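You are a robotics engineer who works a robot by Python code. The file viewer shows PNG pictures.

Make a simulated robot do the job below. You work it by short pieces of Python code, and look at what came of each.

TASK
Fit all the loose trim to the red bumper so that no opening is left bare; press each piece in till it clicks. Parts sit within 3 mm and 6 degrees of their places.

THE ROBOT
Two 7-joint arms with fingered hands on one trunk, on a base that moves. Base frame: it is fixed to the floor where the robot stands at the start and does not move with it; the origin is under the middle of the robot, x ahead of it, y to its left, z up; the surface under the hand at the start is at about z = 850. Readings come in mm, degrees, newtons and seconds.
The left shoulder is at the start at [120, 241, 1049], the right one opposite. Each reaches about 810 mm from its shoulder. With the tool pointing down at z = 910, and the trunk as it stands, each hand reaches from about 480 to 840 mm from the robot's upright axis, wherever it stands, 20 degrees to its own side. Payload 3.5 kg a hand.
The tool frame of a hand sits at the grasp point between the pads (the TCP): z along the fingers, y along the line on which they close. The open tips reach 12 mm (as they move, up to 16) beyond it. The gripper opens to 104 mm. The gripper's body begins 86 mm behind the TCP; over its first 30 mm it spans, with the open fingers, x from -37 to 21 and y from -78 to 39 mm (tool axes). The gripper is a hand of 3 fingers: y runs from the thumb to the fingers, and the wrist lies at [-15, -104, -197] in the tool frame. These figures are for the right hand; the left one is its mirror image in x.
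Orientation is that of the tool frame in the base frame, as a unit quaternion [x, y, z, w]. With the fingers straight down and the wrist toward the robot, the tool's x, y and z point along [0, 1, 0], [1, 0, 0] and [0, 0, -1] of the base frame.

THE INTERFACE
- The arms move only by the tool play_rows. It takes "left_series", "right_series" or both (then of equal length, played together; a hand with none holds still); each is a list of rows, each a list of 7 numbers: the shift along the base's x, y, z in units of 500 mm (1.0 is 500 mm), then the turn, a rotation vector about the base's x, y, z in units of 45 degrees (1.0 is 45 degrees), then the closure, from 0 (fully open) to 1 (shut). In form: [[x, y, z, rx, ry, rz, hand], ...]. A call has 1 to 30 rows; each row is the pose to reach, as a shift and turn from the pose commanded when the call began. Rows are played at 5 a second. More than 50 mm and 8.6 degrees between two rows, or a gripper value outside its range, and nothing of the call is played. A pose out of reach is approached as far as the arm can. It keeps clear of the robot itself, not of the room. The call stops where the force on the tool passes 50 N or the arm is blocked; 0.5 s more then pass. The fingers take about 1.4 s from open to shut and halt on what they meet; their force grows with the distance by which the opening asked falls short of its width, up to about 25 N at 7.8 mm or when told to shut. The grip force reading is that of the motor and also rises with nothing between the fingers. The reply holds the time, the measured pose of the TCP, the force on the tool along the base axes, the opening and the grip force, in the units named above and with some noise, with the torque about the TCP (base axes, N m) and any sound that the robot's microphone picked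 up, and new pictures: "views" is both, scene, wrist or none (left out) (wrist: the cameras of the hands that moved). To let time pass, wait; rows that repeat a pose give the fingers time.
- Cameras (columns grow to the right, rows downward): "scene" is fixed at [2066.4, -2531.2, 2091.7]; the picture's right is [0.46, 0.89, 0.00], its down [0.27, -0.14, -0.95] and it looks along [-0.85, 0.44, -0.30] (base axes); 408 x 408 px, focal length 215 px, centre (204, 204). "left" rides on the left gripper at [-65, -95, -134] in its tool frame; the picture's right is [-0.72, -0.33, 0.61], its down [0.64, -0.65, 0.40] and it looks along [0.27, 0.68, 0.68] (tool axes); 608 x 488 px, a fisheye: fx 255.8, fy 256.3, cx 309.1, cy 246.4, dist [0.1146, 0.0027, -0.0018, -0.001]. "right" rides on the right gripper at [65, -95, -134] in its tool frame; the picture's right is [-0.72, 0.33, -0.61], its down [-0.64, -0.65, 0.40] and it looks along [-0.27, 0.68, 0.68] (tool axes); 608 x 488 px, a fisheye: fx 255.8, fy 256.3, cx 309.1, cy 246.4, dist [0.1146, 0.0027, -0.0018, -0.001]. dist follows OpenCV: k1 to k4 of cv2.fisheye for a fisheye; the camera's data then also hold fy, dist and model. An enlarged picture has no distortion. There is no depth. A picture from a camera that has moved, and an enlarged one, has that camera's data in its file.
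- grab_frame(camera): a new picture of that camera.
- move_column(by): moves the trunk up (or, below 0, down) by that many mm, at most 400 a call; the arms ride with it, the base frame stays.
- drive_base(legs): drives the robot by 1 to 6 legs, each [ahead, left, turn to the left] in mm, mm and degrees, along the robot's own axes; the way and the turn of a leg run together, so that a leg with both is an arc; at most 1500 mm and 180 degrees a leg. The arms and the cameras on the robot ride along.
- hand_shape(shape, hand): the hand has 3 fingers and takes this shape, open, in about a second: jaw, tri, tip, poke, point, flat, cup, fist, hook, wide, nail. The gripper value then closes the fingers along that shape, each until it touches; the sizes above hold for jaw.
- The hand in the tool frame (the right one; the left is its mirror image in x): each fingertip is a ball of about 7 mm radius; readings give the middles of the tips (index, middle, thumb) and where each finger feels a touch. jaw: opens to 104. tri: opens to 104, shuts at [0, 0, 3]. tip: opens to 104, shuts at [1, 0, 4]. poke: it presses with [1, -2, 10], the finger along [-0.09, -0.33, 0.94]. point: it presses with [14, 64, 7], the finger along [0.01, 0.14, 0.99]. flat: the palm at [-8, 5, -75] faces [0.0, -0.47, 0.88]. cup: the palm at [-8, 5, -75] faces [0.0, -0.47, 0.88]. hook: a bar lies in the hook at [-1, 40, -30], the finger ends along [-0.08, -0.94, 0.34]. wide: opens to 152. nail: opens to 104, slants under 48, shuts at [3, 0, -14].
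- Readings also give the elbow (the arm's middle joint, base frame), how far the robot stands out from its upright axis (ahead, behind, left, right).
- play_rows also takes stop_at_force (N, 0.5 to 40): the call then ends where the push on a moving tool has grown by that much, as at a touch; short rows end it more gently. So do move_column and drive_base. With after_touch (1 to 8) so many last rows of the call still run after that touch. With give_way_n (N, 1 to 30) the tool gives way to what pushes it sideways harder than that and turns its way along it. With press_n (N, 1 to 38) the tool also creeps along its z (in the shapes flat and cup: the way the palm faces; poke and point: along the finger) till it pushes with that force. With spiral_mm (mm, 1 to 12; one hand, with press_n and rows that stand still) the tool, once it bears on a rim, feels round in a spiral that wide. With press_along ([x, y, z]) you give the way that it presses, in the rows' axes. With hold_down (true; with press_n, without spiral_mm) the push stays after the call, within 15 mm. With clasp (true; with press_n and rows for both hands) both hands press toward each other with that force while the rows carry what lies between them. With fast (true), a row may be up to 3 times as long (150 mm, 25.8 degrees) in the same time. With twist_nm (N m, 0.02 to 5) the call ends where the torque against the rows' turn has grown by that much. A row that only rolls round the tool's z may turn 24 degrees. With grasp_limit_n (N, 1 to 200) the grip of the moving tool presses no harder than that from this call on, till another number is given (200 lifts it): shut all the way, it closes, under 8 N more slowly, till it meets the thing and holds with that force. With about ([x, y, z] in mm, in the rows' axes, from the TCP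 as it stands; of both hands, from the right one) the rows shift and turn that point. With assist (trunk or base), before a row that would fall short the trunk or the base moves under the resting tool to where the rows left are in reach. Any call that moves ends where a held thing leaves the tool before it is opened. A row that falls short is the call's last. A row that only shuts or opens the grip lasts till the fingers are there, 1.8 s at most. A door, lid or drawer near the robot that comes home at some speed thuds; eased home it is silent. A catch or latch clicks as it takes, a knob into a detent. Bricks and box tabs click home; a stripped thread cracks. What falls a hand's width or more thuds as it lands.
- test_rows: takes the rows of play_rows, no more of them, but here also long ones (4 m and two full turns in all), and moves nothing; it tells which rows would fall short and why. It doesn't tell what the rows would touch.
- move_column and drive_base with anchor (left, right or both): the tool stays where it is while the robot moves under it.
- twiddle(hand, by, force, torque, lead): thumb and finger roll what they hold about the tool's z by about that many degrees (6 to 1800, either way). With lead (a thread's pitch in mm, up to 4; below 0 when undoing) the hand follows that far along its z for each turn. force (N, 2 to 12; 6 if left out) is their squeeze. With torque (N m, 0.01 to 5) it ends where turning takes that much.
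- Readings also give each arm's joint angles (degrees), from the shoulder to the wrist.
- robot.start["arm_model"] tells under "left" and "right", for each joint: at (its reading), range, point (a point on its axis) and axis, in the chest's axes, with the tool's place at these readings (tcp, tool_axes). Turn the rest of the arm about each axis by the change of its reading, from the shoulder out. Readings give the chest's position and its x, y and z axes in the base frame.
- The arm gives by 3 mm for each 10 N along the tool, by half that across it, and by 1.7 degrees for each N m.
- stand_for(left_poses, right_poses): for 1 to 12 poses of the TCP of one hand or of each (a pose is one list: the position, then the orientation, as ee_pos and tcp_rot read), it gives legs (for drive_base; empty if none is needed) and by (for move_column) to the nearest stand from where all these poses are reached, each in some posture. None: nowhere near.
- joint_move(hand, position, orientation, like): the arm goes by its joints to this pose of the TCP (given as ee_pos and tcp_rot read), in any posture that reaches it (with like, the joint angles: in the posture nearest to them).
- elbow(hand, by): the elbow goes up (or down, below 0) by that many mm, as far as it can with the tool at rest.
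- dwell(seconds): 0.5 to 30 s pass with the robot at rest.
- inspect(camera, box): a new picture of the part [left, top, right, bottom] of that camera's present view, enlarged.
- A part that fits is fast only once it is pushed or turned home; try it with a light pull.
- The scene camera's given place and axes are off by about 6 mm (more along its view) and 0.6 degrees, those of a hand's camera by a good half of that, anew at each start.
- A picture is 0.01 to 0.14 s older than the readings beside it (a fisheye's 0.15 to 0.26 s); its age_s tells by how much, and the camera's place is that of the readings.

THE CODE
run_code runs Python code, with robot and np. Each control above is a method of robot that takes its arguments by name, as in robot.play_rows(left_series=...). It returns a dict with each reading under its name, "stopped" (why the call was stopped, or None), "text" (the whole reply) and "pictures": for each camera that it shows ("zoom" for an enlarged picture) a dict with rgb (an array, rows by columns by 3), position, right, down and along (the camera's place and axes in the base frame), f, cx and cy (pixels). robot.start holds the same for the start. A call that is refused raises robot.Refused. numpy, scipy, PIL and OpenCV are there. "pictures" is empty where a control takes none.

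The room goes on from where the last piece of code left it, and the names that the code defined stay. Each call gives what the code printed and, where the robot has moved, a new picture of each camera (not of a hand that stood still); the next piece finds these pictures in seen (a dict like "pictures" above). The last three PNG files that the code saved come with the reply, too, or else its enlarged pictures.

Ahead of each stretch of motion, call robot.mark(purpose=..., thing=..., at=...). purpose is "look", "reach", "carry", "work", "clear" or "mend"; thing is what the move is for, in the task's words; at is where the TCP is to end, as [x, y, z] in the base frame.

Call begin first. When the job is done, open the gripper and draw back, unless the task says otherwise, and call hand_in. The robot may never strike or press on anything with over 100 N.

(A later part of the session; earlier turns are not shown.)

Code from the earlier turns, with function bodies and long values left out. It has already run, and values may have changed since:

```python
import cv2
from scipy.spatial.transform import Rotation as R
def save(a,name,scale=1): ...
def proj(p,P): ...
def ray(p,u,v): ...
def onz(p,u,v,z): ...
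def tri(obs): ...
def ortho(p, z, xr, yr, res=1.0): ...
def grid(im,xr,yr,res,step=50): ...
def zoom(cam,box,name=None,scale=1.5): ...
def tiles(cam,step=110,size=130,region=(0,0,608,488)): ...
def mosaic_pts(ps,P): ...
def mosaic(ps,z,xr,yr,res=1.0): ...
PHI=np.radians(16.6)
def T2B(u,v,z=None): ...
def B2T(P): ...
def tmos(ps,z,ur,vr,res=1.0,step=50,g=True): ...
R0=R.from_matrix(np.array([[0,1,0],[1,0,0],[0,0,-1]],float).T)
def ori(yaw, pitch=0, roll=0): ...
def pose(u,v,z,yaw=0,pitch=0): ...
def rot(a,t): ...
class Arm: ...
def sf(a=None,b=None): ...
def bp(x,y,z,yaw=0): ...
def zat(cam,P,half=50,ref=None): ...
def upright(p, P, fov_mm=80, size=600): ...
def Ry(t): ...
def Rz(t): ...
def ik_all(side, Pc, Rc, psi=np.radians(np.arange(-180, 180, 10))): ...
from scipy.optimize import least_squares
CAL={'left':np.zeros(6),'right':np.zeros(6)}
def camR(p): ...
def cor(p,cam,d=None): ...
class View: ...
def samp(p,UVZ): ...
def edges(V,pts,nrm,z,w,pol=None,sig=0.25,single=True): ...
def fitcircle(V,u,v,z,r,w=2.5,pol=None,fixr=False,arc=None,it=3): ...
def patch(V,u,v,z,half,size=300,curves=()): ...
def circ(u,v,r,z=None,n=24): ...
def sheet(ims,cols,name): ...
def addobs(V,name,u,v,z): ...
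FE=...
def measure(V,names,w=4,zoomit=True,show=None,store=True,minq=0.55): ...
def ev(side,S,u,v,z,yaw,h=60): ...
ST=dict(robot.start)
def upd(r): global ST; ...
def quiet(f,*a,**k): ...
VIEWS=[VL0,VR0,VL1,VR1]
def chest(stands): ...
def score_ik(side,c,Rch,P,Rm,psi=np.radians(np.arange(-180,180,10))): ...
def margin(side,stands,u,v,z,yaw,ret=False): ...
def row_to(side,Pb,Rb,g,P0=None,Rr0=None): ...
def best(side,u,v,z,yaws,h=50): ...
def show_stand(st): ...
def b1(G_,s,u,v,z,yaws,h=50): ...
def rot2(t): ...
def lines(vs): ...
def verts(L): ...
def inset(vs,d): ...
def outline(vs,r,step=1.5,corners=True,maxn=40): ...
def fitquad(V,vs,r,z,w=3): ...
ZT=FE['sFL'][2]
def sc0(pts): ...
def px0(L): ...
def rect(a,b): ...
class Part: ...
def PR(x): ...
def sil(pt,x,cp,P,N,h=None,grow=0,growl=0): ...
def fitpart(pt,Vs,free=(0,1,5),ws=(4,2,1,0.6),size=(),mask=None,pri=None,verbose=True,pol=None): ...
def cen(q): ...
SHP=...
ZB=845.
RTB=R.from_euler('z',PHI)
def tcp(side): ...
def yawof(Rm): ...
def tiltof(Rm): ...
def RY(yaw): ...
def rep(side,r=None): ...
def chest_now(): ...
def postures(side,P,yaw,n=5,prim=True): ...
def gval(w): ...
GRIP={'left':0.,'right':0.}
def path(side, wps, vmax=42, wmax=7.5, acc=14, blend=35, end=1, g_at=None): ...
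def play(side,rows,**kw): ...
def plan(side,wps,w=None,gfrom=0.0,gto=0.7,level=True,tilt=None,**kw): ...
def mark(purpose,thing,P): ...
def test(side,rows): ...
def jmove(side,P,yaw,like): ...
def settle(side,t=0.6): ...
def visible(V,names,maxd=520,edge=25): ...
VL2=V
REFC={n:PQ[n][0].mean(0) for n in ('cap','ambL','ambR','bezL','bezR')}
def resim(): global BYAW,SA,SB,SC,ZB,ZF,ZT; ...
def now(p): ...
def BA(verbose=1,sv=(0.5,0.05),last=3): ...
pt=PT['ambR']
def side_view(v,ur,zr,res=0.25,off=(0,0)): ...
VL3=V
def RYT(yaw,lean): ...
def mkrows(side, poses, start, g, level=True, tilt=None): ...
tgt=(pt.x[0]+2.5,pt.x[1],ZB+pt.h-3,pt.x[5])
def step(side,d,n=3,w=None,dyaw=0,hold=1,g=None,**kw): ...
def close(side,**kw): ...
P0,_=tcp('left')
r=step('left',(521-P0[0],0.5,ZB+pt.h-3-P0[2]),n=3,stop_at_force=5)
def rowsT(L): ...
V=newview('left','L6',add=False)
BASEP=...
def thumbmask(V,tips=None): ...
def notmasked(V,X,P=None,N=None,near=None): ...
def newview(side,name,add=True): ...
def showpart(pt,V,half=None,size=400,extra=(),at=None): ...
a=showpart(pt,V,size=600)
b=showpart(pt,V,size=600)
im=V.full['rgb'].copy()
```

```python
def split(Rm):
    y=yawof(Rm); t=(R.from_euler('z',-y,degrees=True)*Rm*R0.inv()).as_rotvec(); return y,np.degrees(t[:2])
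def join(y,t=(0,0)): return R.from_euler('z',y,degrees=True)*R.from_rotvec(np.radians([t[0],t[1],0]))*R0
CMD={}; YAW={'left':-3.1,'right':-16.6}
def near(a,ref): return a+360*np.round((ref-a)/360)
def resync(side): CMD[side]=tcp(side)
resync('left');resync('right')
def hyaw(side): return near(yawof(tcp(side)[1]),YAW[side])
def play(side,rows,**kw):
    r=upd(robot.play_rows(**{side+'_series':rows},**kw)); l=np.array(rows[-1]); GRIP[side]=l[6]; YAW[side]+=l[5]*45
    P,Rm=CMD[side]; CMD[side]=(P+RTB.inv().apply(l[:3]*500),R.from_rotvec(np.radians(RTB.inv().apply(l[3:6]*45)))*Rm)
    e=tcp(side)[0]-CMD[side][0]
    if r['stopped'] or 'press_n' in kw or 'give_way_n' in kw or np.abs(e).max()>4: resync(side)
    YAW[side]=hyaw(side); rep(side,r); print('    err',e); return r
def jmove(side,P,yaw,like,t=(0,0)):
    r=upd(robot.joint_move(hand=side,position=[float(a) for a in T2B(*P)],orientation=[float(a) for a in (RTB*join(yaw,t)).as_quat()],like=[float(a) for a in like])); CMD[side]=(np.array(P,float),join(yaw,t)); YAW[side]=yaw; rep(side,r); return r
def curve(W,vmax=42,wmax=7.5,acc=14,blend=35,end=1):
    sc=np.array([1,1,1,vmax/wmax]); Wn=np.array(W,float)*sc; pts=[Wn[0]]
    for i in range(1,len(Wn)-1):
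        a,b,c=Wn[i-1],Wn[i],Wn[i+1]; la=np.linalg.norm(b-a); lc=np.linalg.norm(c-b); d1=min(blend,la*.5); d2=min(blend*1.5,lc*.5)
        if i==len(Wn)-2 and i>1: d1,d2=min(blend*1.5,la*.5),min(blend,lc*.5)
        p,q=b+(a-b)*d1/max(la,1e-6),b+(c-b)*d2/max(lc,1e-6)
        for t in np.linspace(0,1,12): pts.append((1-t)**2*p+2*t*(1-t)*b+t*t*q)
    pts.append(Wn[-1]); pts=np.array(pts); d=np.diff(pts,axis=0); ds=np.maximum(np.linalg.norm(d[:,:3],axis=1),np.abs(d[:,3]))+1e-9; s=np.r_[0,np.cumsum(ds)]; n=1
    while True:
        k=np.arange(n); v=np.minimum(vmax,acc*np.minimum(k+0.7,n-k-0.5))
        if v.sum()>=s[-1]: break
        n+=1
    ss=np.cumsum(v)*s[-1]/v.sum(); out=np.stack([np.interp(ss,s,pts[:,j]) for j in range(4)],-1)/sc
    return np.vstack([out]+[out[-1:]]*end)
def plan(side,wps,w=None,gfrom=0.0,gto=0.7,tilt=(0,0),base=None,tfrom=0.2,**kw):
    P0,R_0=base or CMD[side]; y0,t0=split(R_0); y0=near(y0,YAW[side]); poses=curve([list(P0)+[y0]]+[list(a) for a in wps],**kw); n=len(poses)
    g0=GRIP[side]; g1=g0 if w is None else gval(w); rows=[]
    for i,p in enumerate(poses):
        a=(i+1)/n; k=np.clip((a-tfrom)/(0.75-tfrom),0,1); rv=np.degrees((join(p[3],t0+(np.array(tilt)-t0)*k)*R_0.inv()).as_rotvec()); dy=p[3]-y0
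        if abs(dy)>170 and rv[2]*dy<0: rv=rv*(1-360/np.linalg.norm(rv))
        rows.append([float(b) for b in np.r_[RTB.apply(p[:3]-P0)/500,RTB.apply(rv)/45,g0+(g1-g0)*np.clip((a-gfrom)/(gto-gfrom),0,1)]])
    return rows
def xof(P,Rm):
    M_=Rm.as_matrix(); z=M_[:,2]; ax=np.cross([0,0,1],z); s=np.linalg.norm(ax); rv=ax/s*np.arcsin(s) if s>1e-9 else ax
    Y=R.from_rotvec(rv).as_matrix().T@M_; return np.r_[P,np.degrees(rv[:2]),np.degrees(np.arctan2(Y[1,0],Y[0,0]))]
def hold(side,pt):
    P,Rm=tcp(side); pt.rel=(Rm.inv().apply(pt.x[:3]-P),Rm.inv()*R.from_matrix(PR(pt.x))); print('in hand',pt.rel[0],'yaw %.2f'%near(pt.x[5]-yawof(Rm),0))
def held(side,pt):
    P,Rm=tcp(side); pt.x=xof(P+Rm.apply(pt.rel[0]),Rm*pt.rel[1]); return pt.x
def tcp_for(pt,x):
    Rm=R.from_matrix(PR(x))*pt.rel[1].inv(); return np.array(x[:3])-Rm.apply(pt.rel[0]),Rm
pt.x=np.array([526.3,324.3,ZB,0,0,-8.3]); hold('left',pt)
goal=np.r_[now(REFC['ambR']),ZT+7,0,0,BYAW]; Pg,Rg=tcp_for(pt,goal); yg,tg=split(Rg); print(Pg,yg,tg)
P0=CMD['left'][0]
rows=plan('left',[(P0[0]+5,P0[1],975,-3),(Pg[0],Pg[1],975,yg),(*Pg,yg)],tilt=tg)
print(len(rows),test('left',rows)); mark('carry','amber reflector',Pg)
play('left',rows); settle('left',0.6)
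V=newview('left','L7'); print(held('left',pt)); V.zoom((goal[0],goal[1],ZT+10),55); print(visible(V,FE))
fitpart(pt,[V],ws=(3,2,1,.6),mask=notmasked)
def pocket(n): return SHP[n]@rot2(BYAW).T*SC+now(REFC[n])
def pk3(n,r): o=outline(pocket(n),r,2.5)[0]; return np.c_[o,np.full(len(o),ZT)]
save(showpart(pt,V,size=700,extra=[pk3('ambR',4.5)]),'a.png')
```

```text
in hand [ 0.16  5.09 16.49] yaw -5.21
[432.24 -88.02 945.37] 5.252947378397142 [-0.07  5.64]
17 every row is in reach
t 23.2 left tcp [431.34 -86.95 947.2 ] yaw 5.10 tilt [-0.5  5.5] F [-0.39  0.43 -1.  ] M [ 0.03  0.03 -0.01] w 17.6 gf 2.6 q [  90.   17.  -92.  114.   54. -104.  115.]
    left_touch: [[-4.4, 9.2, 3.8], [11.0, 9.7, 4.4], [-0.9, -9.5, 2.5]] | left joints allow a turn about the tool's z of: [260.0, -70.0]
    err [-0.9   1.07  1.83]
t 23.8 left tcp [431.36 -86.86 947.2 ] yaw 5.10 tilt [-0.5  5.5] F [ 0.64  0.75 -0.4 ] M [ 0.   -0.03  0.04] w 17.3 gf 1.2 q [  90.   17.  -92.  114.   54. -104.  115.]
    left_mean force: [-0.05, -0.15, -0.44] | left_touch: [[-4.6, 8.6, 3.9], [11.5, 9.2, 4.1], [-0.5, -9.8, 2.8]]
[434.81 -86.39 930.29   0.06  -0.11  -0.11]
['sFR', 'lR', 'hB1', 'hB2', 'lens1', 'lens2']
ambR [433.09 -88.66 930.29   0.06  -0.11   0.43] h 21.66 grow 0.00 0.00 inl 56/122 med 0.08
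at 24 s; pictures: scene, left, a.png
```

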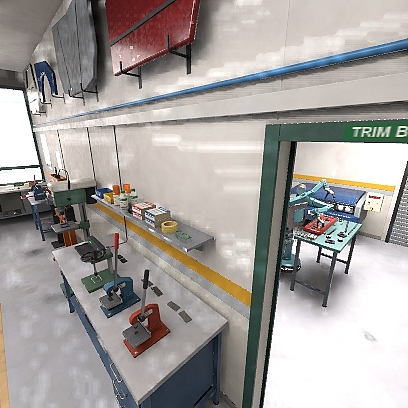

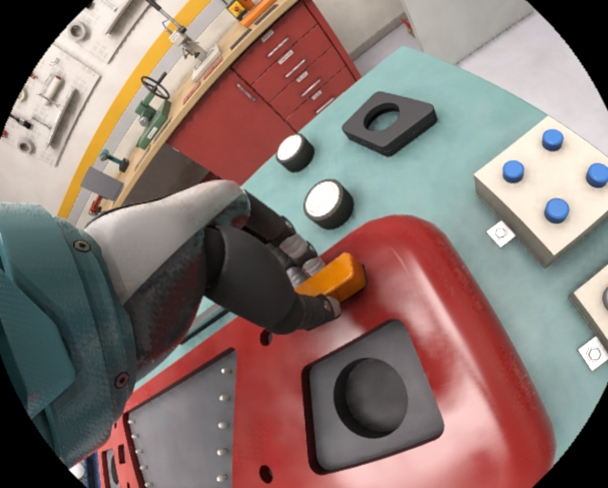

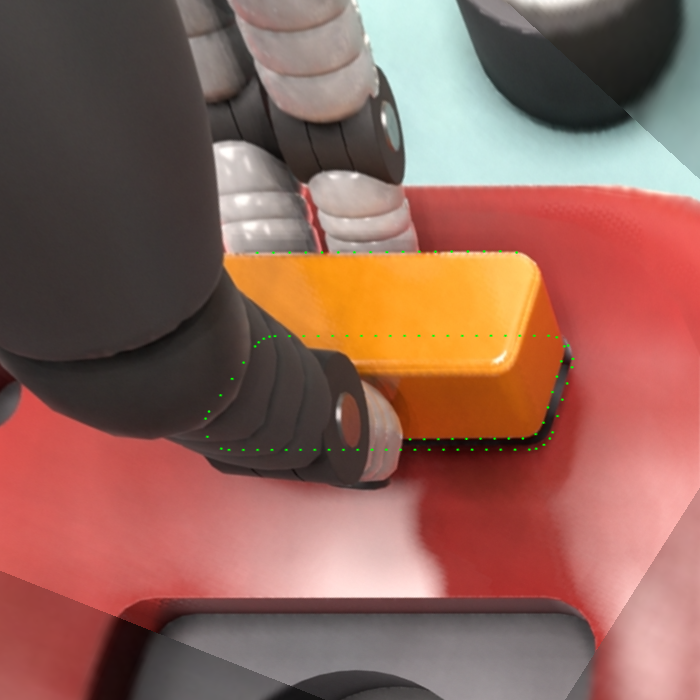

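```python
VL7=V
measure(V,['sFR','sNR','lR','hB2','lens1','lens2'],show='a.png',w=3)
W=newview('right','R2'); W.own=False; del W.mask; W.zoom((goal[0],goal[1],ZT+10),55)
measure(W,['sFR','sNR','lR','c3','hB2','se0','se3'],show='b.png',w=2.5)
BA(); save(showpart(pt,W,size=700,extra=[pk3('ambR',4.5)]),'c.png')
```

```text
L7 sFR [436.37 -11.16   7.86   0.     0.81] d [0.86 0.31]
L7 sNR [328.09  30.86   7.87   0.     1.  ] d [0.65 0.39]
L7 lR [358.23 -75.53  28.39   0.01   1.  ] d [ 0.61 -0.05]
L7 hB2 [ 624.23 -226.92   24.79    0.06    0.85] d [ 0.8 -0.4]
L7 lens1 [ 697.71 -102.94   23.03    0.05    0.74] d [ 0.92 -0.21]
L7 lens2 [ 565.92 -107.15   22.99    0.05    1.  ] d [ 0.85 -0.22]
R2 sFR [435.51 -11.52   7.91   0.     1.  ] d [-0.01 -0.05]
R2 sNR [328.24  30.99   8.17   0.3    0.38] d [0.79 0.52]
R2 lR [359.44 -77.59  28.81   0.39   0.26] d [ 1.81 -2.1 ]
R2 c3 [284.11  -4.15   3.7    0.22   0.51] d [ 0.64 -0.56]
R2 hB2 [ 623.62 -226.74   24.85    0.09    0.85] d [ 0.18 -0.21]
R2 se0 [ 325.92 -260.43    6.98    0.      1.  ] d [ 0.01 -0.14]
R2 se3 [ 280.49 -306.06    6.96    0.      1.  ] d [-0.04 -0.22]
cal [-1.17  2.83 -1.77  0.18  0.17  0.01] [ 0.96 -0.72  3.08 -0.09 -0.21 -0.22] sd [1.54 1.48 1.52 1.5  1.46 1.65]
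  L3 [-0.41 -0.25  0.4   0.01 -0.02  0.04] n 2 rms 0.04 []
  L7 [ 0.05  0.12  0.04 -0.    0.   -0.01] n 6 rms 0.02 []
  R2 [-0.06  0.01  0.07 -0.   -0.01  0.  ] n 4 rms 0.03 []
scale 0.9930 ZT 921.56 ZB 849.71 yaw 0.11
at 24 s; pictures: a.png, b.png, c.png
```

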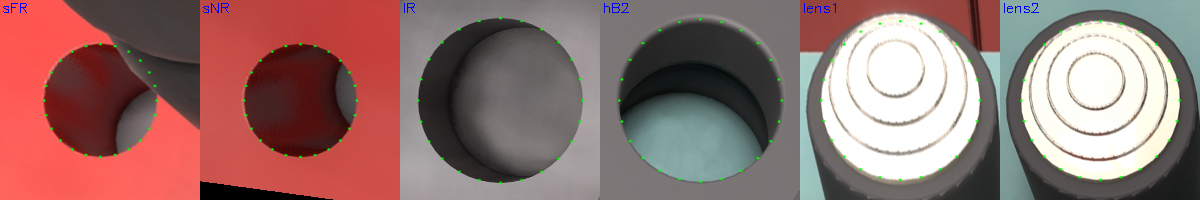

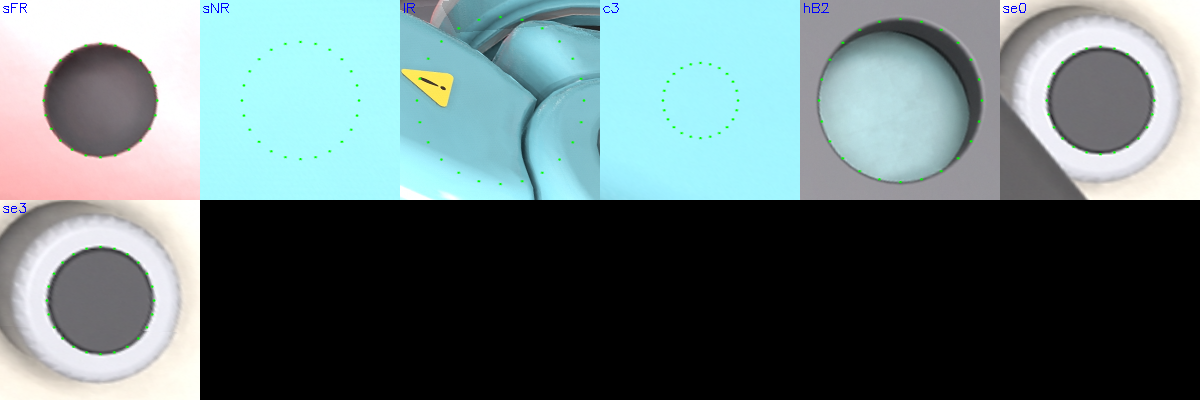

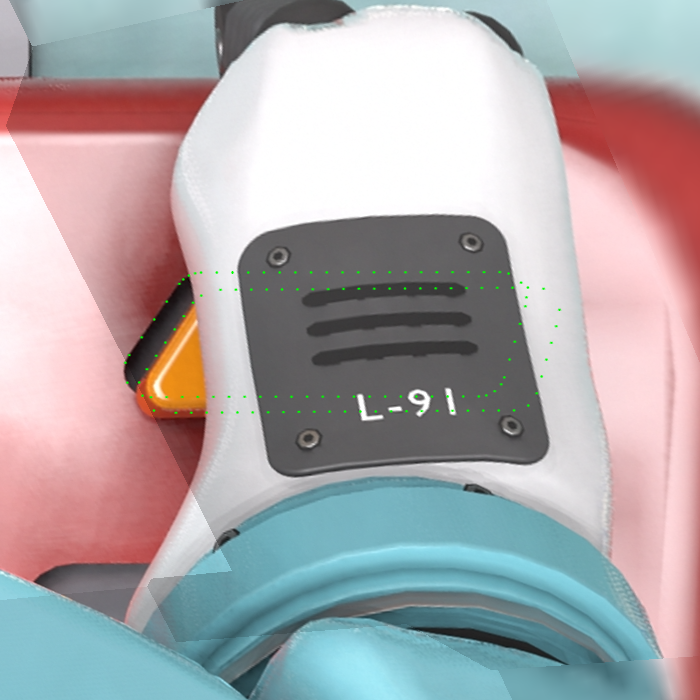

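```python
def m2(V,X,P,N,near): return notmasked(V,X) if V.cam=='left' else X[:,1]>-62.5
for k in range(2): fitpart(pt,[VL7,W],free=(0,1,2,3,4,5),ws=(2,1,.6,.5),mask=m2,pri={3:2,4:4})
save(np.hstack([showpart(pt,VL7,size=700,extra=[pk3('ambR',4.5)]),showpart(pt,W,size=700)]),'a.png'); print(now(REFC['ambR']),tcp('left')[0])
```

```text
ambR [432.67 -88.68 930.53   0.12  -1.14   0.56] h 21.65 grow 0.00 0.00 inl 66/244 med 0.08
ambR [432.64 -88.72 930.67   0.15  -1.31   0.54] h 21.65 grow 0.00 0.00 inl 67/244 med 0.06
[435.98 -87.4 ] [431.36 -86.86 947.2 ]
at 24 s; pictures: a.png
```

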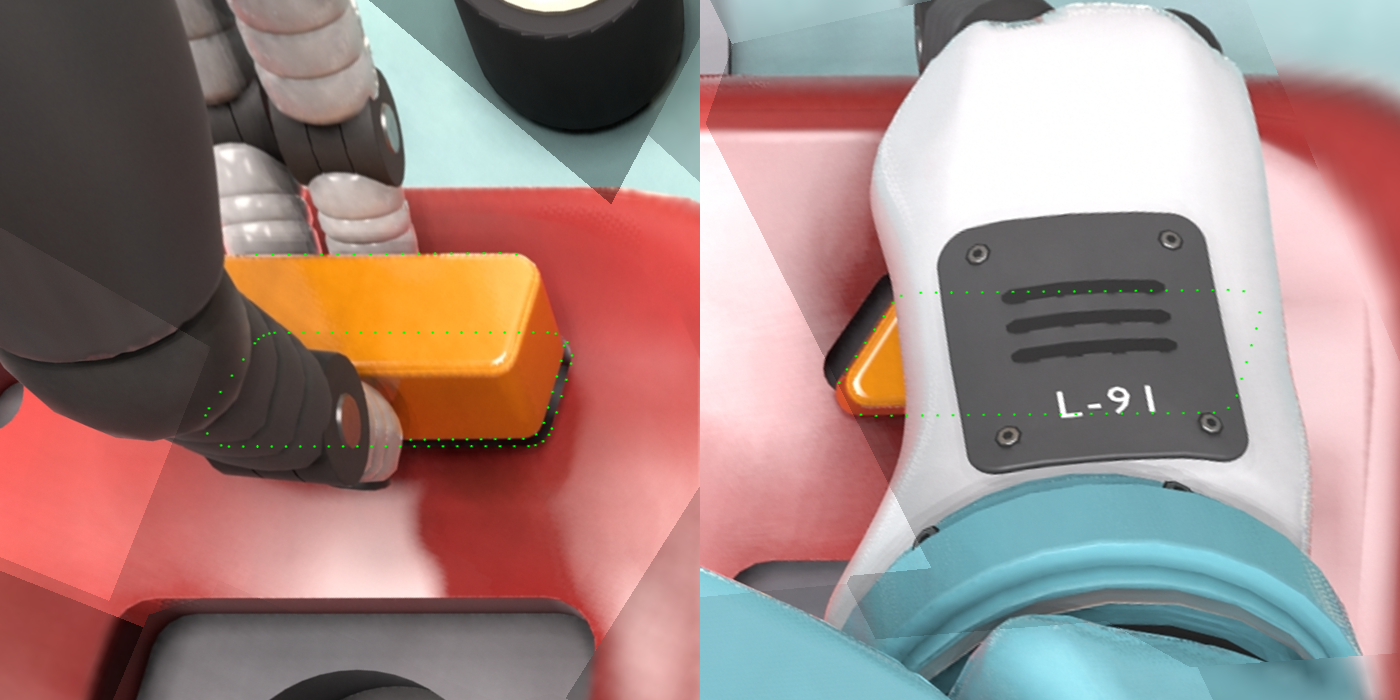

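```python
hold('left',pt); mark('carry','amber reflector',(434.7,-85.6,940))
step('left',(3.35,1.3,ZT+2-pt.x[2]),n=3,dyaw=-0.4,hold=3)
def anchor(V,names,w=2.0,verbose=True):
    # fit this view's small pose error to known features
    V.dv=np.zeros(6); quiet(measure,V,names,w=w)
    if not V.obs: print('no anchors'); return
    Rr=Rz(-PHI)@camR(V.full); p=B2T(V.full['position']); P=np.array([FE[n][:3] for n in V.obs]); ob=np.array(list(V.obs.values()))
    def f(d):
        c=CAL[V.cam]+d; w_=(P-(p+Rr@c[:3]))@(Rr@R.from_rotvec(np.radians(c[3:])).as_matrix()); L=np.linalg.norm(w_,axis=1,keepdims=True)
        return np.r_[((w_/L-ob)*L/(0.05+L*0.0002)).ravel(),d/np.array([.6]*3+[.05]*3)]
    s=least_squares(f,np.zeros(6),loss='soft_l1',f_scale=2.5); V.dv=s.x
    if verbose: print('anchor',list(V.obs),'dv',V.dv,'max res %.1f'%np.abs(s.fun[:-6]).max())
V=newview('left','L8',add=False); anchor(V,['sNR','lR','lens2']); held('left',pt); print(pt.x); V.zoom((goal[0],goal[1],ZT+10),50)
W=View('right',name='R3'); W.own=False; W.dv=VIEWS[-1].dv.copy(); W.zoom((goal[0],goal[1],ZT+10),50)
def m2(V,X,P,N,near): return notmasked(V,X) if V.cam=='left' else X[:,1]>-61
fitpart(pt,[V,W],free=(0,1,2,3,4,5),ws=(2,1,.6,.5),mask=m2,pri={2:1,3:1,4:2})
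save(np.hstack([showpart(pt,V,size=700,extra=[pk3('ambR',4.5)]),showpart(pt,W,size=700,extra=[pk3('ambR',4.5)])]),'a.png')
```

```text
in hand [-1.96  2.69 16.34] yaw -4.56
t 25.5 left tcp [434.51 -87.17 938.1 ] yaw 4.52 tilt [-0.48  5.5 ] F [-0.42  0.33 -0.5 ] M [-0.01  0.   -0.01] w 17.2 gf 3.7 q [  91.   17.  -95.  114.   54. -101.  116.]
    left_mean force: [-0.19, 0.05, -0.48] | left_touch: [[-6.1, 9.8, 4.0], [11.3, 10.6, 3.8], [-1.1, -10.2, 3.1]] | left joints allow a turn about the tool's z of: [260.0, -70.0]
    err [-1.08 -0.44 -0.16]
anchor ['sNR', 'lR', 'lens2'] dv [-0.09 -0.36 -0.06  0.03 -0.01 -0.03] max res 0.5
[435.76 -89.05 921.57   0.11  -1.32  -0.03]
ambR [436.03 -87.82 921.93   0.14  -0.85   0.99] h 21.65 grow 0.00 0.00 inl 68/244 med 0.05
at 25 s; pictures: scene, left, a.png
```

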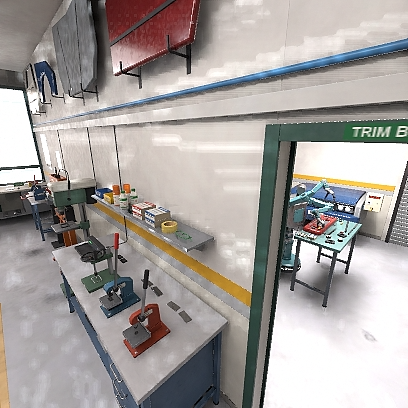

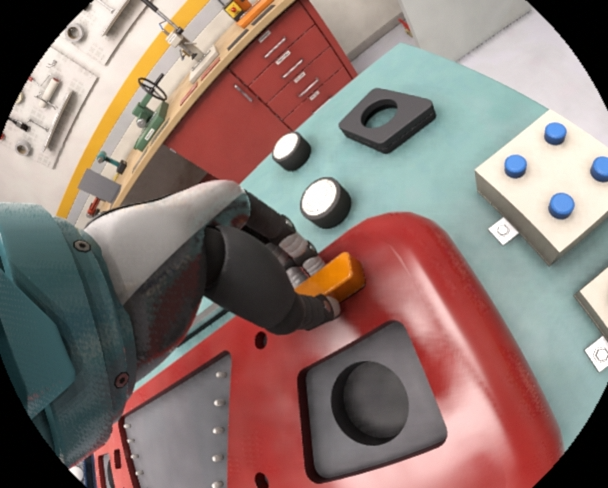

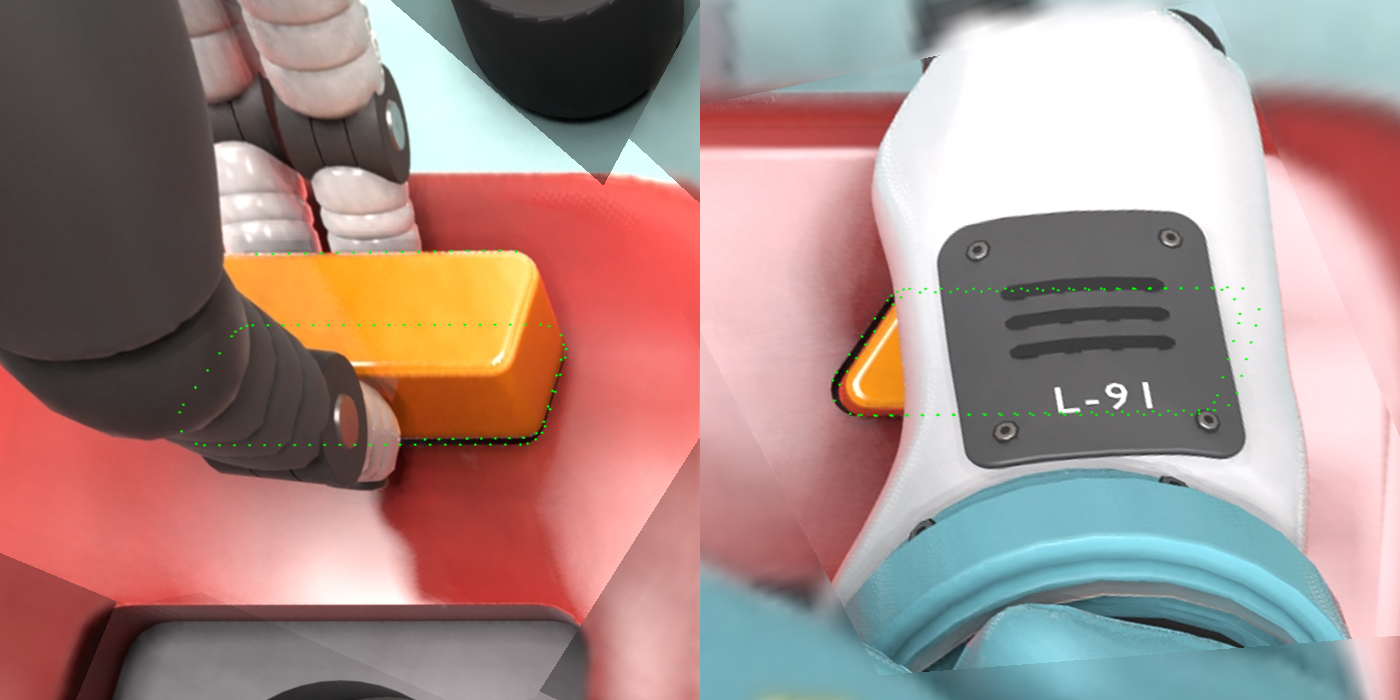

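```python
VL8=V
for X in (VL2,VL3,VL7,VL8):
    P,Rm=X.tcp; raw=B2T(X.full['position']); print(X.name,'raw cam in tool',Rm.inv().apply(raw-P),'corrected',Rm.inv().apply(X.pos()-P),'rot',np.degrees((Rm.inv()*R.from_matrix(Rz(-PHI)@camR(X.full))).as_rotvec()))
print('tcp move',VL8.tcp[0]-VL7.tcp[0],'raw cam',B2T(VL8.full['position'])-B2T(VL7.full['position']),'corr',VL8.pos()-VL7.pos())
```

```text
L2 raw cam in tool [ -64.06  -92.96 -135.  ] corrected [ -62.17  -96.32 -135.61] rot [ -38.58  -47.95 -134.3 ]
L3 raw cam in tool [ -65.27  -95.18 -134.13] corrected [ -62.85  -97.29 -134.98] rot [ -38.85  -48.07 -134.42]
L7 raw cam in tool [ -65.52  -94.69 -134.69] corrected [ -63.29  -97.43 -135.37] rot [ -38.7   -47.87 -134.38]
L8 raw cam in tool [ -64.71  -95.13 -135.01] corrected [ -62.71  -97.58 -136.04] rot [ -38.87  -47.78 -134.35]
tcp move [ 3.14 -0.31 -9.1 ] raw cam [ 1.95  1.3  -8.7 ] corr [ 2.31  1.11 -8.38]
at 25 s; pictures: none, as the robot has not moved
```

```python
mark('carry','amber reflector',(434.5,-86.7,934))
step('left',(-0.1,0.4,-4.2),n=3,dyaw=-0.6,hold=3,stop_at_force=3)
V=newview('left','L9',add=False); anchor(V,['sNR','lR','lens2']); V.zoom((goal[0],goal[1],ZT+10),50); pt.x[2]-=4
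def m3(V,X,P,N,near): return notmasked(V,X)&(X[:,2]>ZT+1)
save(np.hstack([showpart(pt,V,size=700,extra=[pk3('ambR',4.5)]),cv2.resize(V.ps[-1]['rgb'],(700,700))]),'a.png')
```

```text
t 27.0 left tcp [434.16 -86.23 934.7 ] yaw 4.05 tilt [-0.54  5.44] F [-0.04 -0.82  1.6 ] M [0.   0.05 0.  ] w 16.3 gf 0.4 q [  91.   18.  -95.  114.   53. -100.  116.]
    left_mean force: [0.08, -1.17, 1.81] | left_touch: [[-7.5, 12.4, 9.0], [10.9, 10.3, 3.5], [-0.7, -10.9, 3.2]] | left joints allow a turn about the tool's z of: [250.0, -70.0]
    err [-1.33  0.09  0.64]
anchor ['sNR', 'lR', 'lens2'] dv [ 0.96  0.46 -0.1   0.    0.03 -0.  ] max res 0.3
at 27 s; pictures: scene, left, a.png
```

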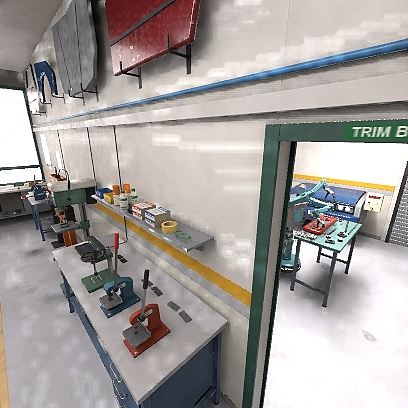

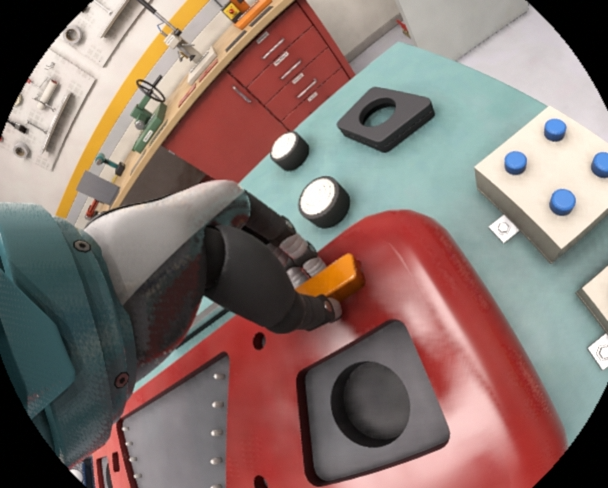

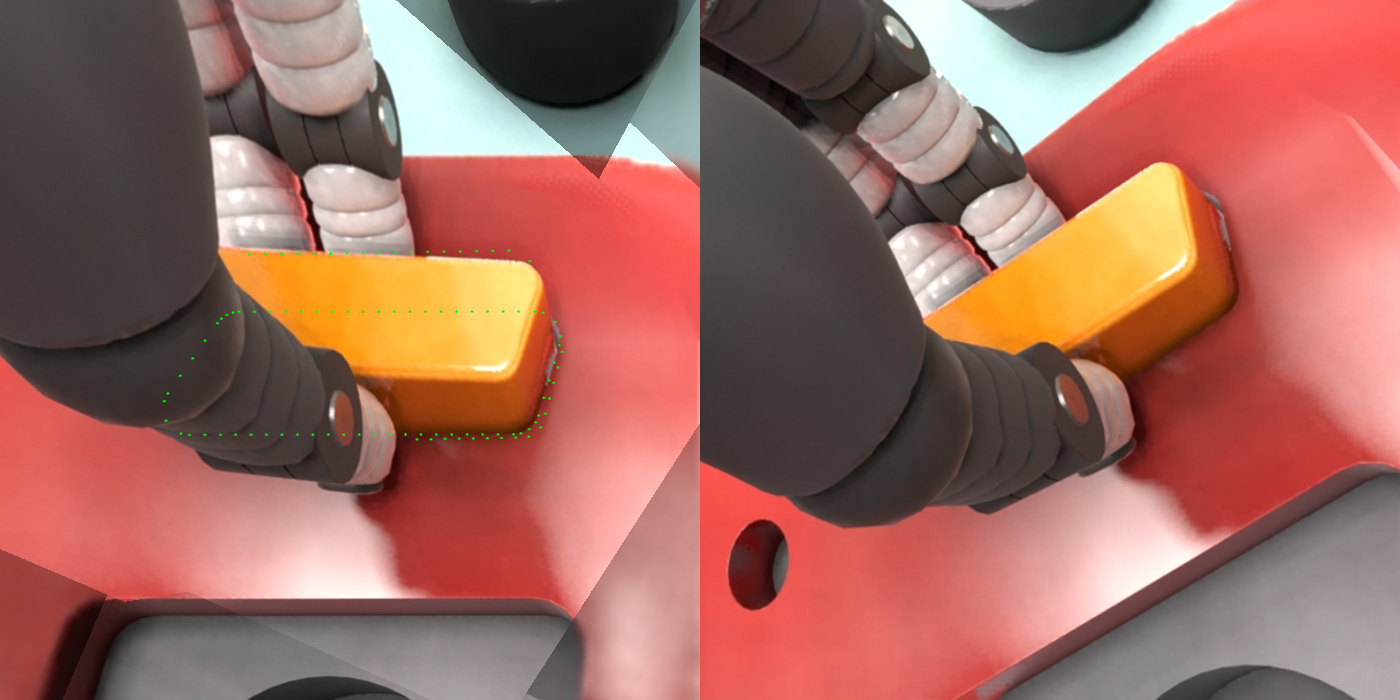

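```python
W=View('right',name='R4'); W.own=False; W.dv=VIEWS[-1].dv.copy(); W.zoom((goal[0],goal[1]+25,ZT+10),30)
def m3(V,X,P,N,near): return (notmasked(V,X)&(X[:,2]>ZT+3)) if V.cam=='left' else (X[:,1]>-61)&(X[:,2]>ZT+3)
fitpart(pt,[V,W],free=(0,1,2,3,4,5),ws=(2,1,.6,.5),mask=m3,pri={0:.7,1:1,2:2,3:4,4:3,5:1})
save(np.hstack([showpart(pt,V,size=700),showpart(pt,W,half=20,size=700,at=(434,-60),extra=[pk3('ambR',4.5)])]),'a.png')
save(side_view(-87,(380,500),(890,990),res=0.15,off=(-14,-15)),'b.png')
```

```text
ambR [436.26 -87.39 917.16   2.51   0.1   -0.19] h 21.65 grow 0.00 0.00 inl 31/244 med 0.09
at 27 s; pictures: a.png, b.png
```

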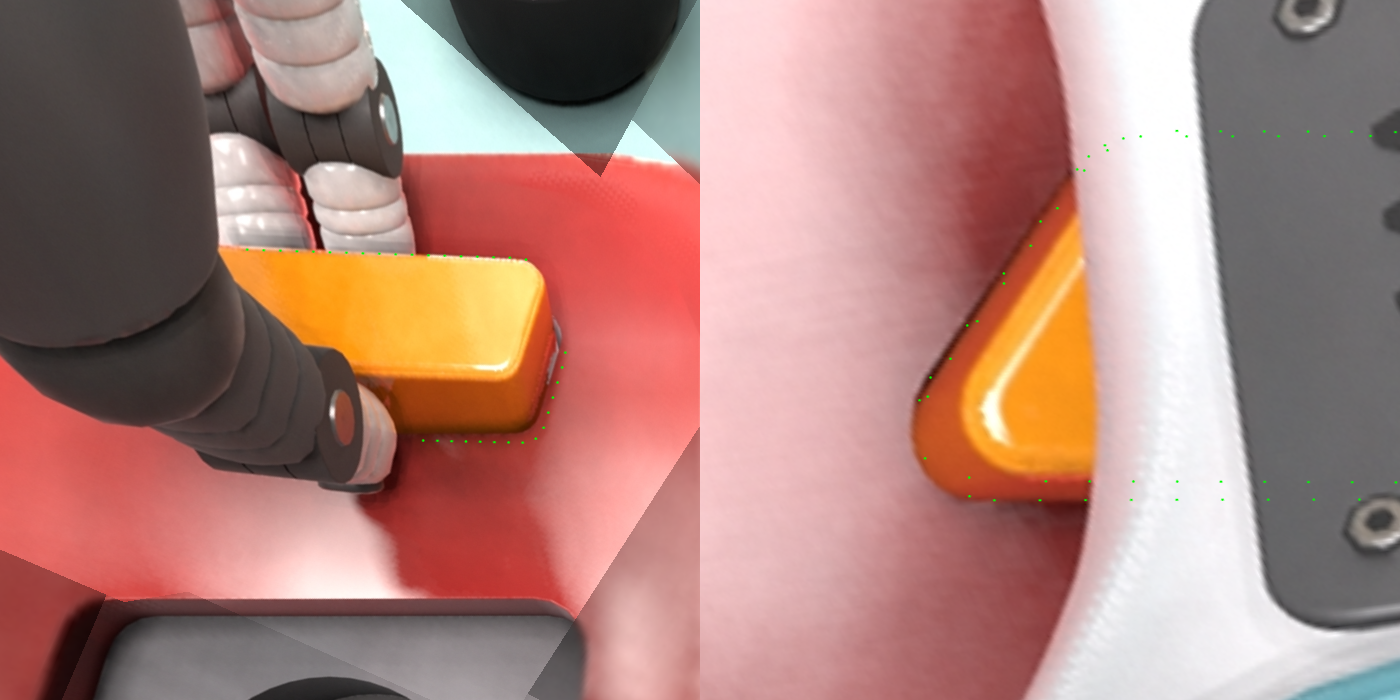

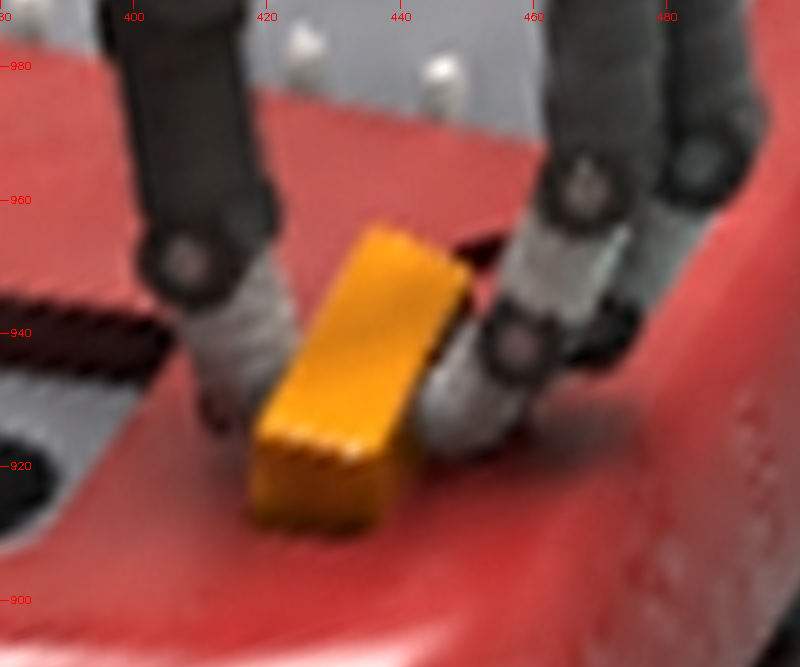

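```python
mark('work','amber reflector',(434.5,-87.3,934.5))
step('left',(0.4,-1.2,0),n=2,hold=3)
V=newview('left','L10',add=False); anchor(V,['sNR','lR','lens2']); V.zoom((goal[0],goal[1],ZT+10),50)
W=View('right',name='R4'); W.own=False; W.dv=VIEWS[-1].dv.copy(); W.zoom((goal[0],goal[1]+25,ZT+10),30)
fitpart(pt,[V,W],free=(0,1,2,3,4,5),ws=(2,1,.6,.5),mask=m3,pri={0:.7,1:1,2:3,3:6,4:3,5:1})
save(np.hstack([showpart(pt,V,size=700),showpart(pt,W,half=20,size=700,at=(434,-60),extra=[pk3('ambR',4.5)])]),'a.png')
save(side_view(-87,(380,500),(890,990),res=0.15,off=(-14,-15)),'b.png')
```

```text
t 28.0 left tcp [435.55 -87.16 936.  ] yaw 4.05 tilt [-0.54  5.44] F [ 1.04 -0.73  1.1 ] M [-0.01  0.   -0.02] w 16.6 gf 0.2 q [  91.   18.  -95.  114.   53. -100.  116.]
    left_mean force: [0.16, 0.45, 0.98] | left_touch: [[-6.8, 11.5, 7.5], [11.2, 10.1, 4.1], [-1.4, -9.6, 3.0]] | left joints allow a turn about the tool's z of: [250.0, -70.0]
    err [-0.34  0.36  1.94]
anchor ['sNR', 'lR', 'lens2'] dv [-0.99  0.71  0.54 -0.   -0.03 -0.01] max res 0.3
ambR [436.38 -87.2  917.2    2.31   0.06  -0.49] h 21.65 grow 0.00 0.00 inl 36/244 med 0.06
at 28 s; pictures: scene, a.png, b.png
```

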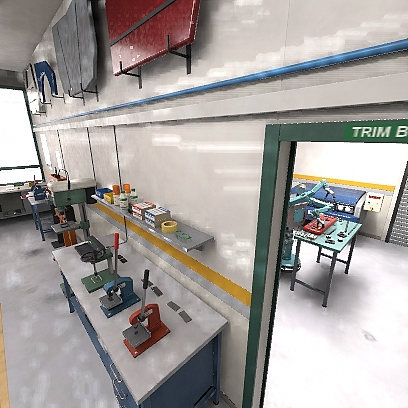

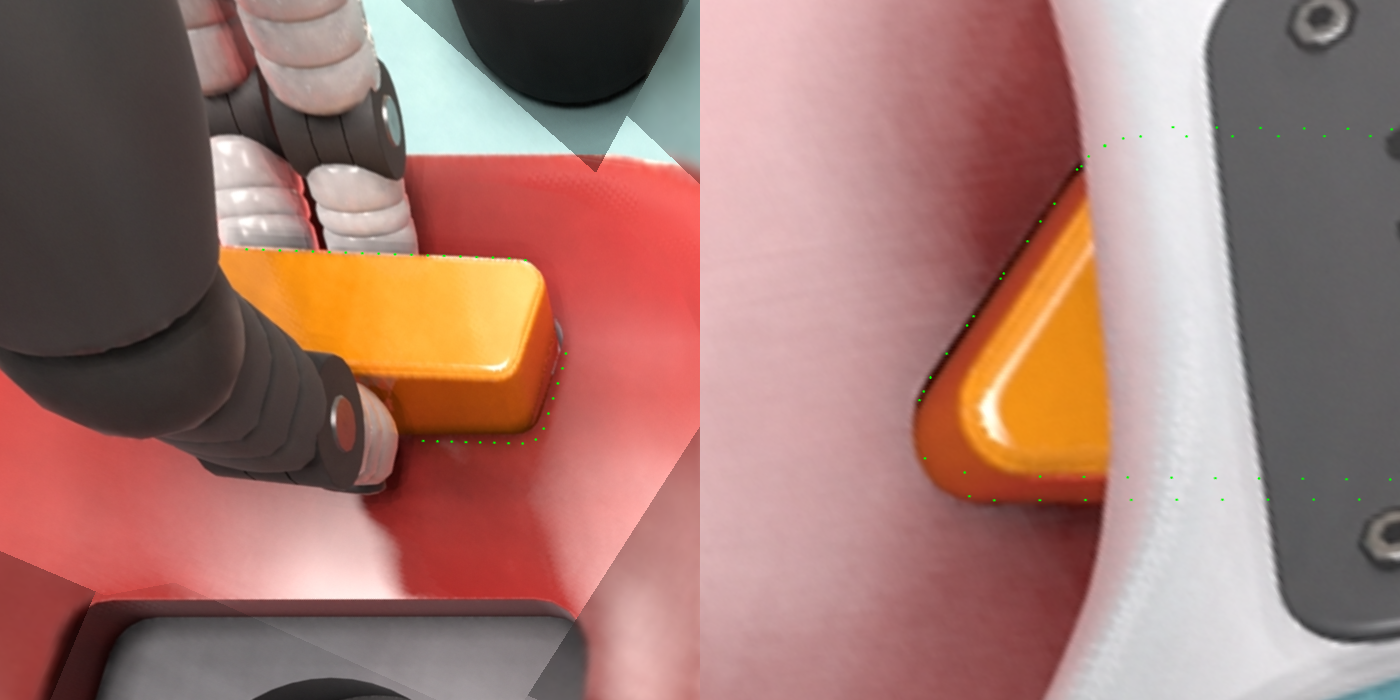

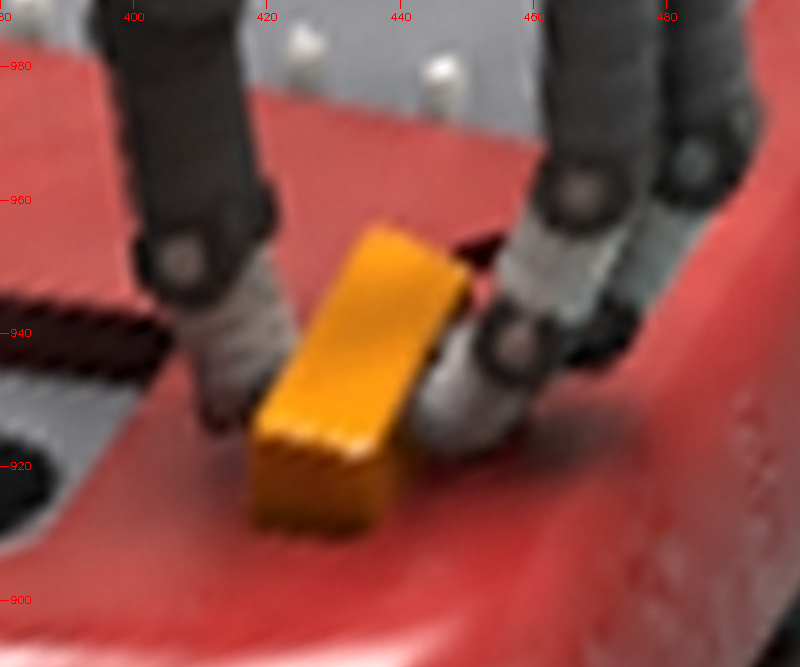

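```python
mark('work','amber reflector',(436,-87.5,958))
P0,R_0=CMD['left']; y0=YAW['left']
rows=[[0,0,0,0,0,0,gval(27)]]*2+plan('left',[(436,-87.5,958,y0)],w=27,gto=0.01,acc=8,end=3,tfrom=0.4)
play('left',rows)
V=newview('left','L11',add=False); anchor(V,['sNR','lR','lens2']); V.zoom((goal[0],goal[1],ZT+10),50)
W=View('right',name='R4'); W.own=False; W.dv=VIEWS[-1].dv.copy(); W.zoom((goal[0],goal[1]+25,ZT+10),30)
save(np.hstack([showpart(pt,V,size=700),showpart(pt,W,half=20,size=700,at=(434,-60),extra=[pk3('ambR',4.5)])]),'a.png')
save(side_view(-87,(380,500),(890,990),res=0.15,off=(-14,-15)),'b.png')
```

```text
t 30.9 left tcp [434.95 -85.32 958.1 ] yaw 4.02 tilt [0.18 0.14] F [ 0.07 -0.12  0.  ] M [ 0.01 -0.    0.01] w 25.0 gf 0.1 q [  97.   16.  -99.  116.   54. -102.  121.]
    left joints allow a turn about the tool's z of: [260.0, -70.0]
    err [-1.05  2.18  0.1 ]
anchor ['sNR', 'lR', 'lens2'] dv [ 1.17 -0.61 -0.6   0.05  0.07  0.02] max res 0.8
at 31 s; pictures: scene, left, a.png, b.png
```

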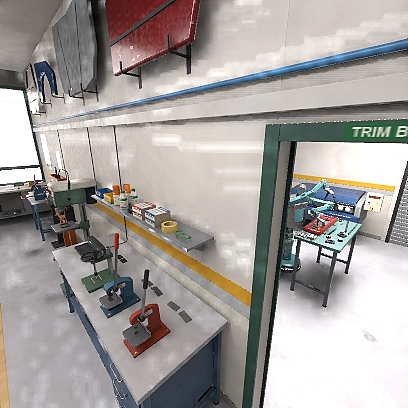

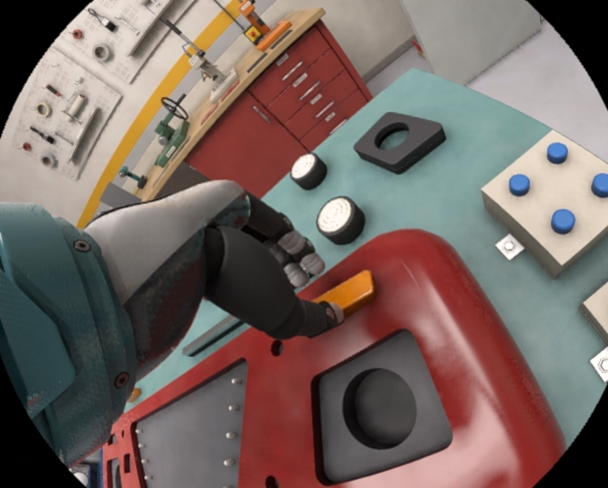

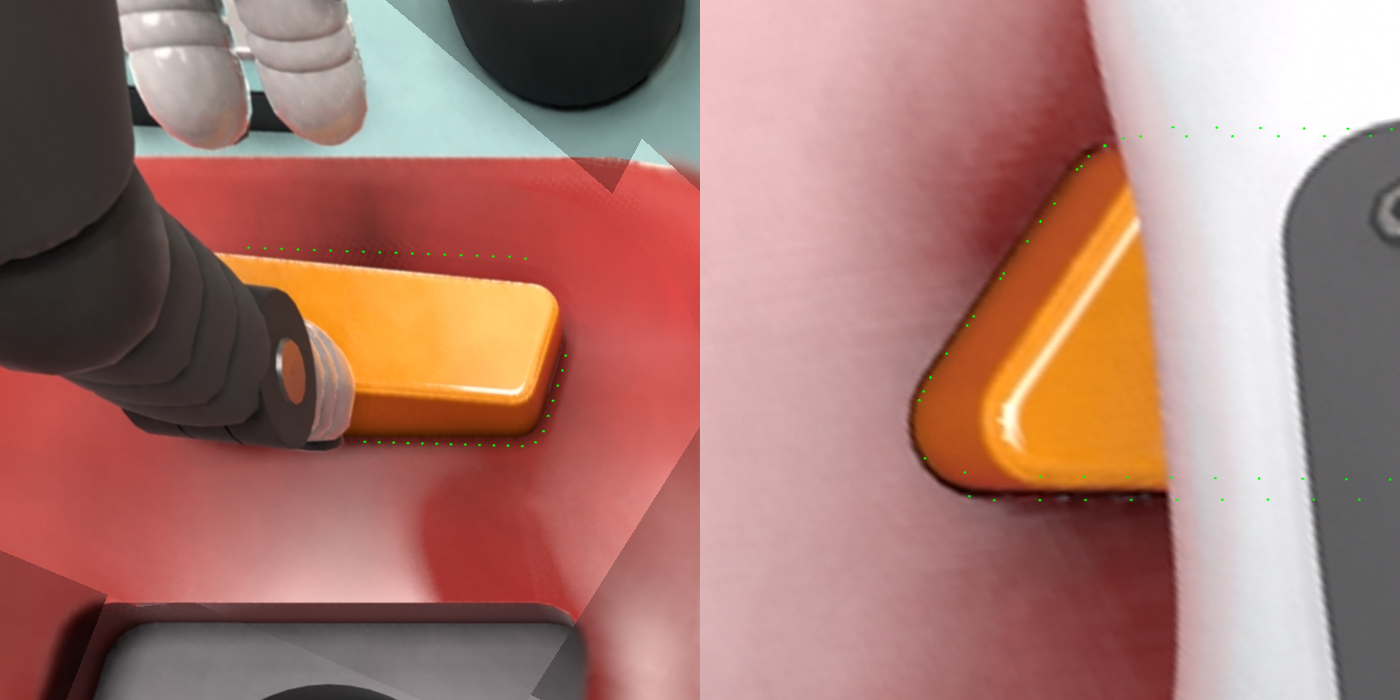

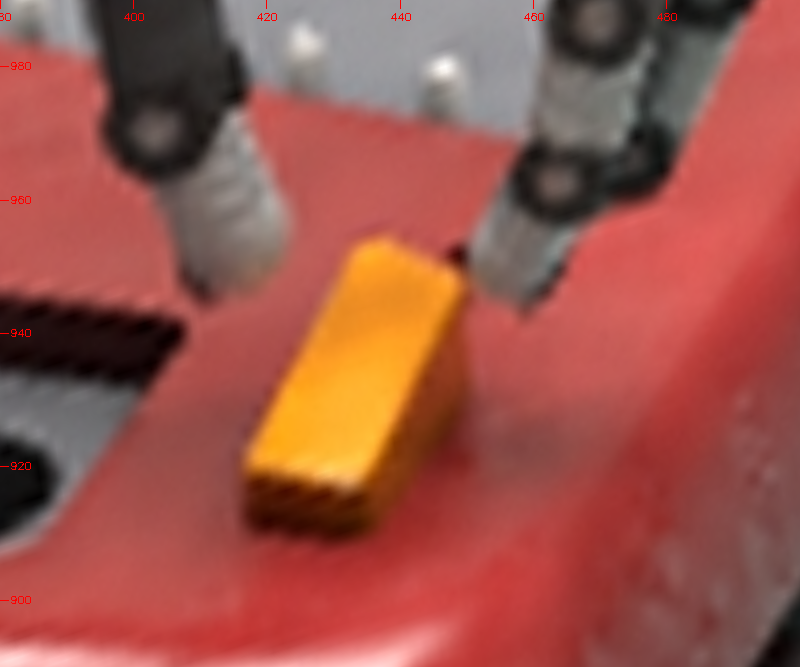

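```python
mark('work','amber reflector',(436,-80,942))
play('left',rowsT([(0.3,3,0,0,0),(0.6,6,0,0,0),(0.6,6,0,0,0)]))
print(ST['left_fingertips'])
r=play('left',[[0,0,0,0,0,0,1.0]]*8,press_n=15); print(r['text'])
```

```text
t 32.0 left tcp [437.27 -80.69 958.5 ] yaw 4.02 tilt [0.18 0.14] F [0.34 0.11 0.9 ] M [ 0.03 -0.02  0.  ] w 0.1 gf 6.2 q [  97.   17.  -99.  117.   54. -102.  120.]
    left joints allow a turn about the tool's z of: [260.0, -70.0]
    err [0.67 0.81 0.5 ]
[[-6.8, 3.5, 3.9], [11.4, 6.0, 4.2], [1.1, -7.8, 4.1]]
t 33.7 left tcp [436.36 -80.94 941.7 ] yaw 4.18 tilt [-0.2 -0.3] F [ 1.48  2.17 15.9 ] M [-0.03 -0.03  0.01] w 0.1 gf 25.0 q [  95.   16. -101.  117.   52. -101.  121.]
    left_mean force: [-0.42, 1.33, 8.85] | left joints allow a turn about the tool's z of: [90.0, -60.0] | heard: snap
    err [ -0.24   0.56 -16.3 ]
clock: 33.7
left_ee_pos: [441.3, 47.1, 941.7]
left_tcp_rot: [0.568, 0.823, 0.001, 0.003]
left_contact_force: [0.8, 2.5, 15.9]
left_mean force: [-0.42, 1.33, 8.85]
left_moment: [-0.02, -0.04, 0.01]
left_grip_width: 0.1
left_gripper_force: 25.0
left_shape: jaw
left_fingertips: [[-6.4, -2.4, 2.3], [10.7, 3.3, 2.4], [2.7, 0.9, -0.4]]
left_joint angles: [95.4, 16.5, -100.6, 116.6, 51.5, -100.8, 121.2]
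left_elbow: [364.3, 298.0, 1185.7]
right_ee_pos: [508.4, 32.4, 1357.0]
right_tcp_rot: [0.707, 0.707, 0.0, 0.0]
right_contact_force: [0.5, 0.3, -0.2]
right_mean force: [-0.09, -0.17, 0.02]
right_moment: [-0.02, 0.01, -0.02]
right_grip_width: 103.6
right_gripper_force: 0.1
right_shape: jaw
right_fingertips: [[6.3, 58.1, 3.3], [-11.3, 58.8, 3.8], [-0.1, -58.3, 2.2]]
right_joint angles: [126.0, -11.1, -47.8, 48.6, 52.0, -114.9, 47.9]
right_elbow: [314.5, -163.0, 1357.2]
left joints allow a turn about the tool's z of: [90.0, -60.0]
trunk travel left (down, up): [-299.0, 455.0]
robot x, y, heading: [0.2, -0.0, 0.1]
stands out: [585.0, 240.0, 359.0, 302.0]
chest position: [45.7, 0.7, 1205.0]
chest axes: [[0.9918, 0.0, -0.128], [0.0, 1.0, -0.0002], [0.128, 0.0002, 0.9918]]
heard: snap
at 34 s; pictures: scene, left
```

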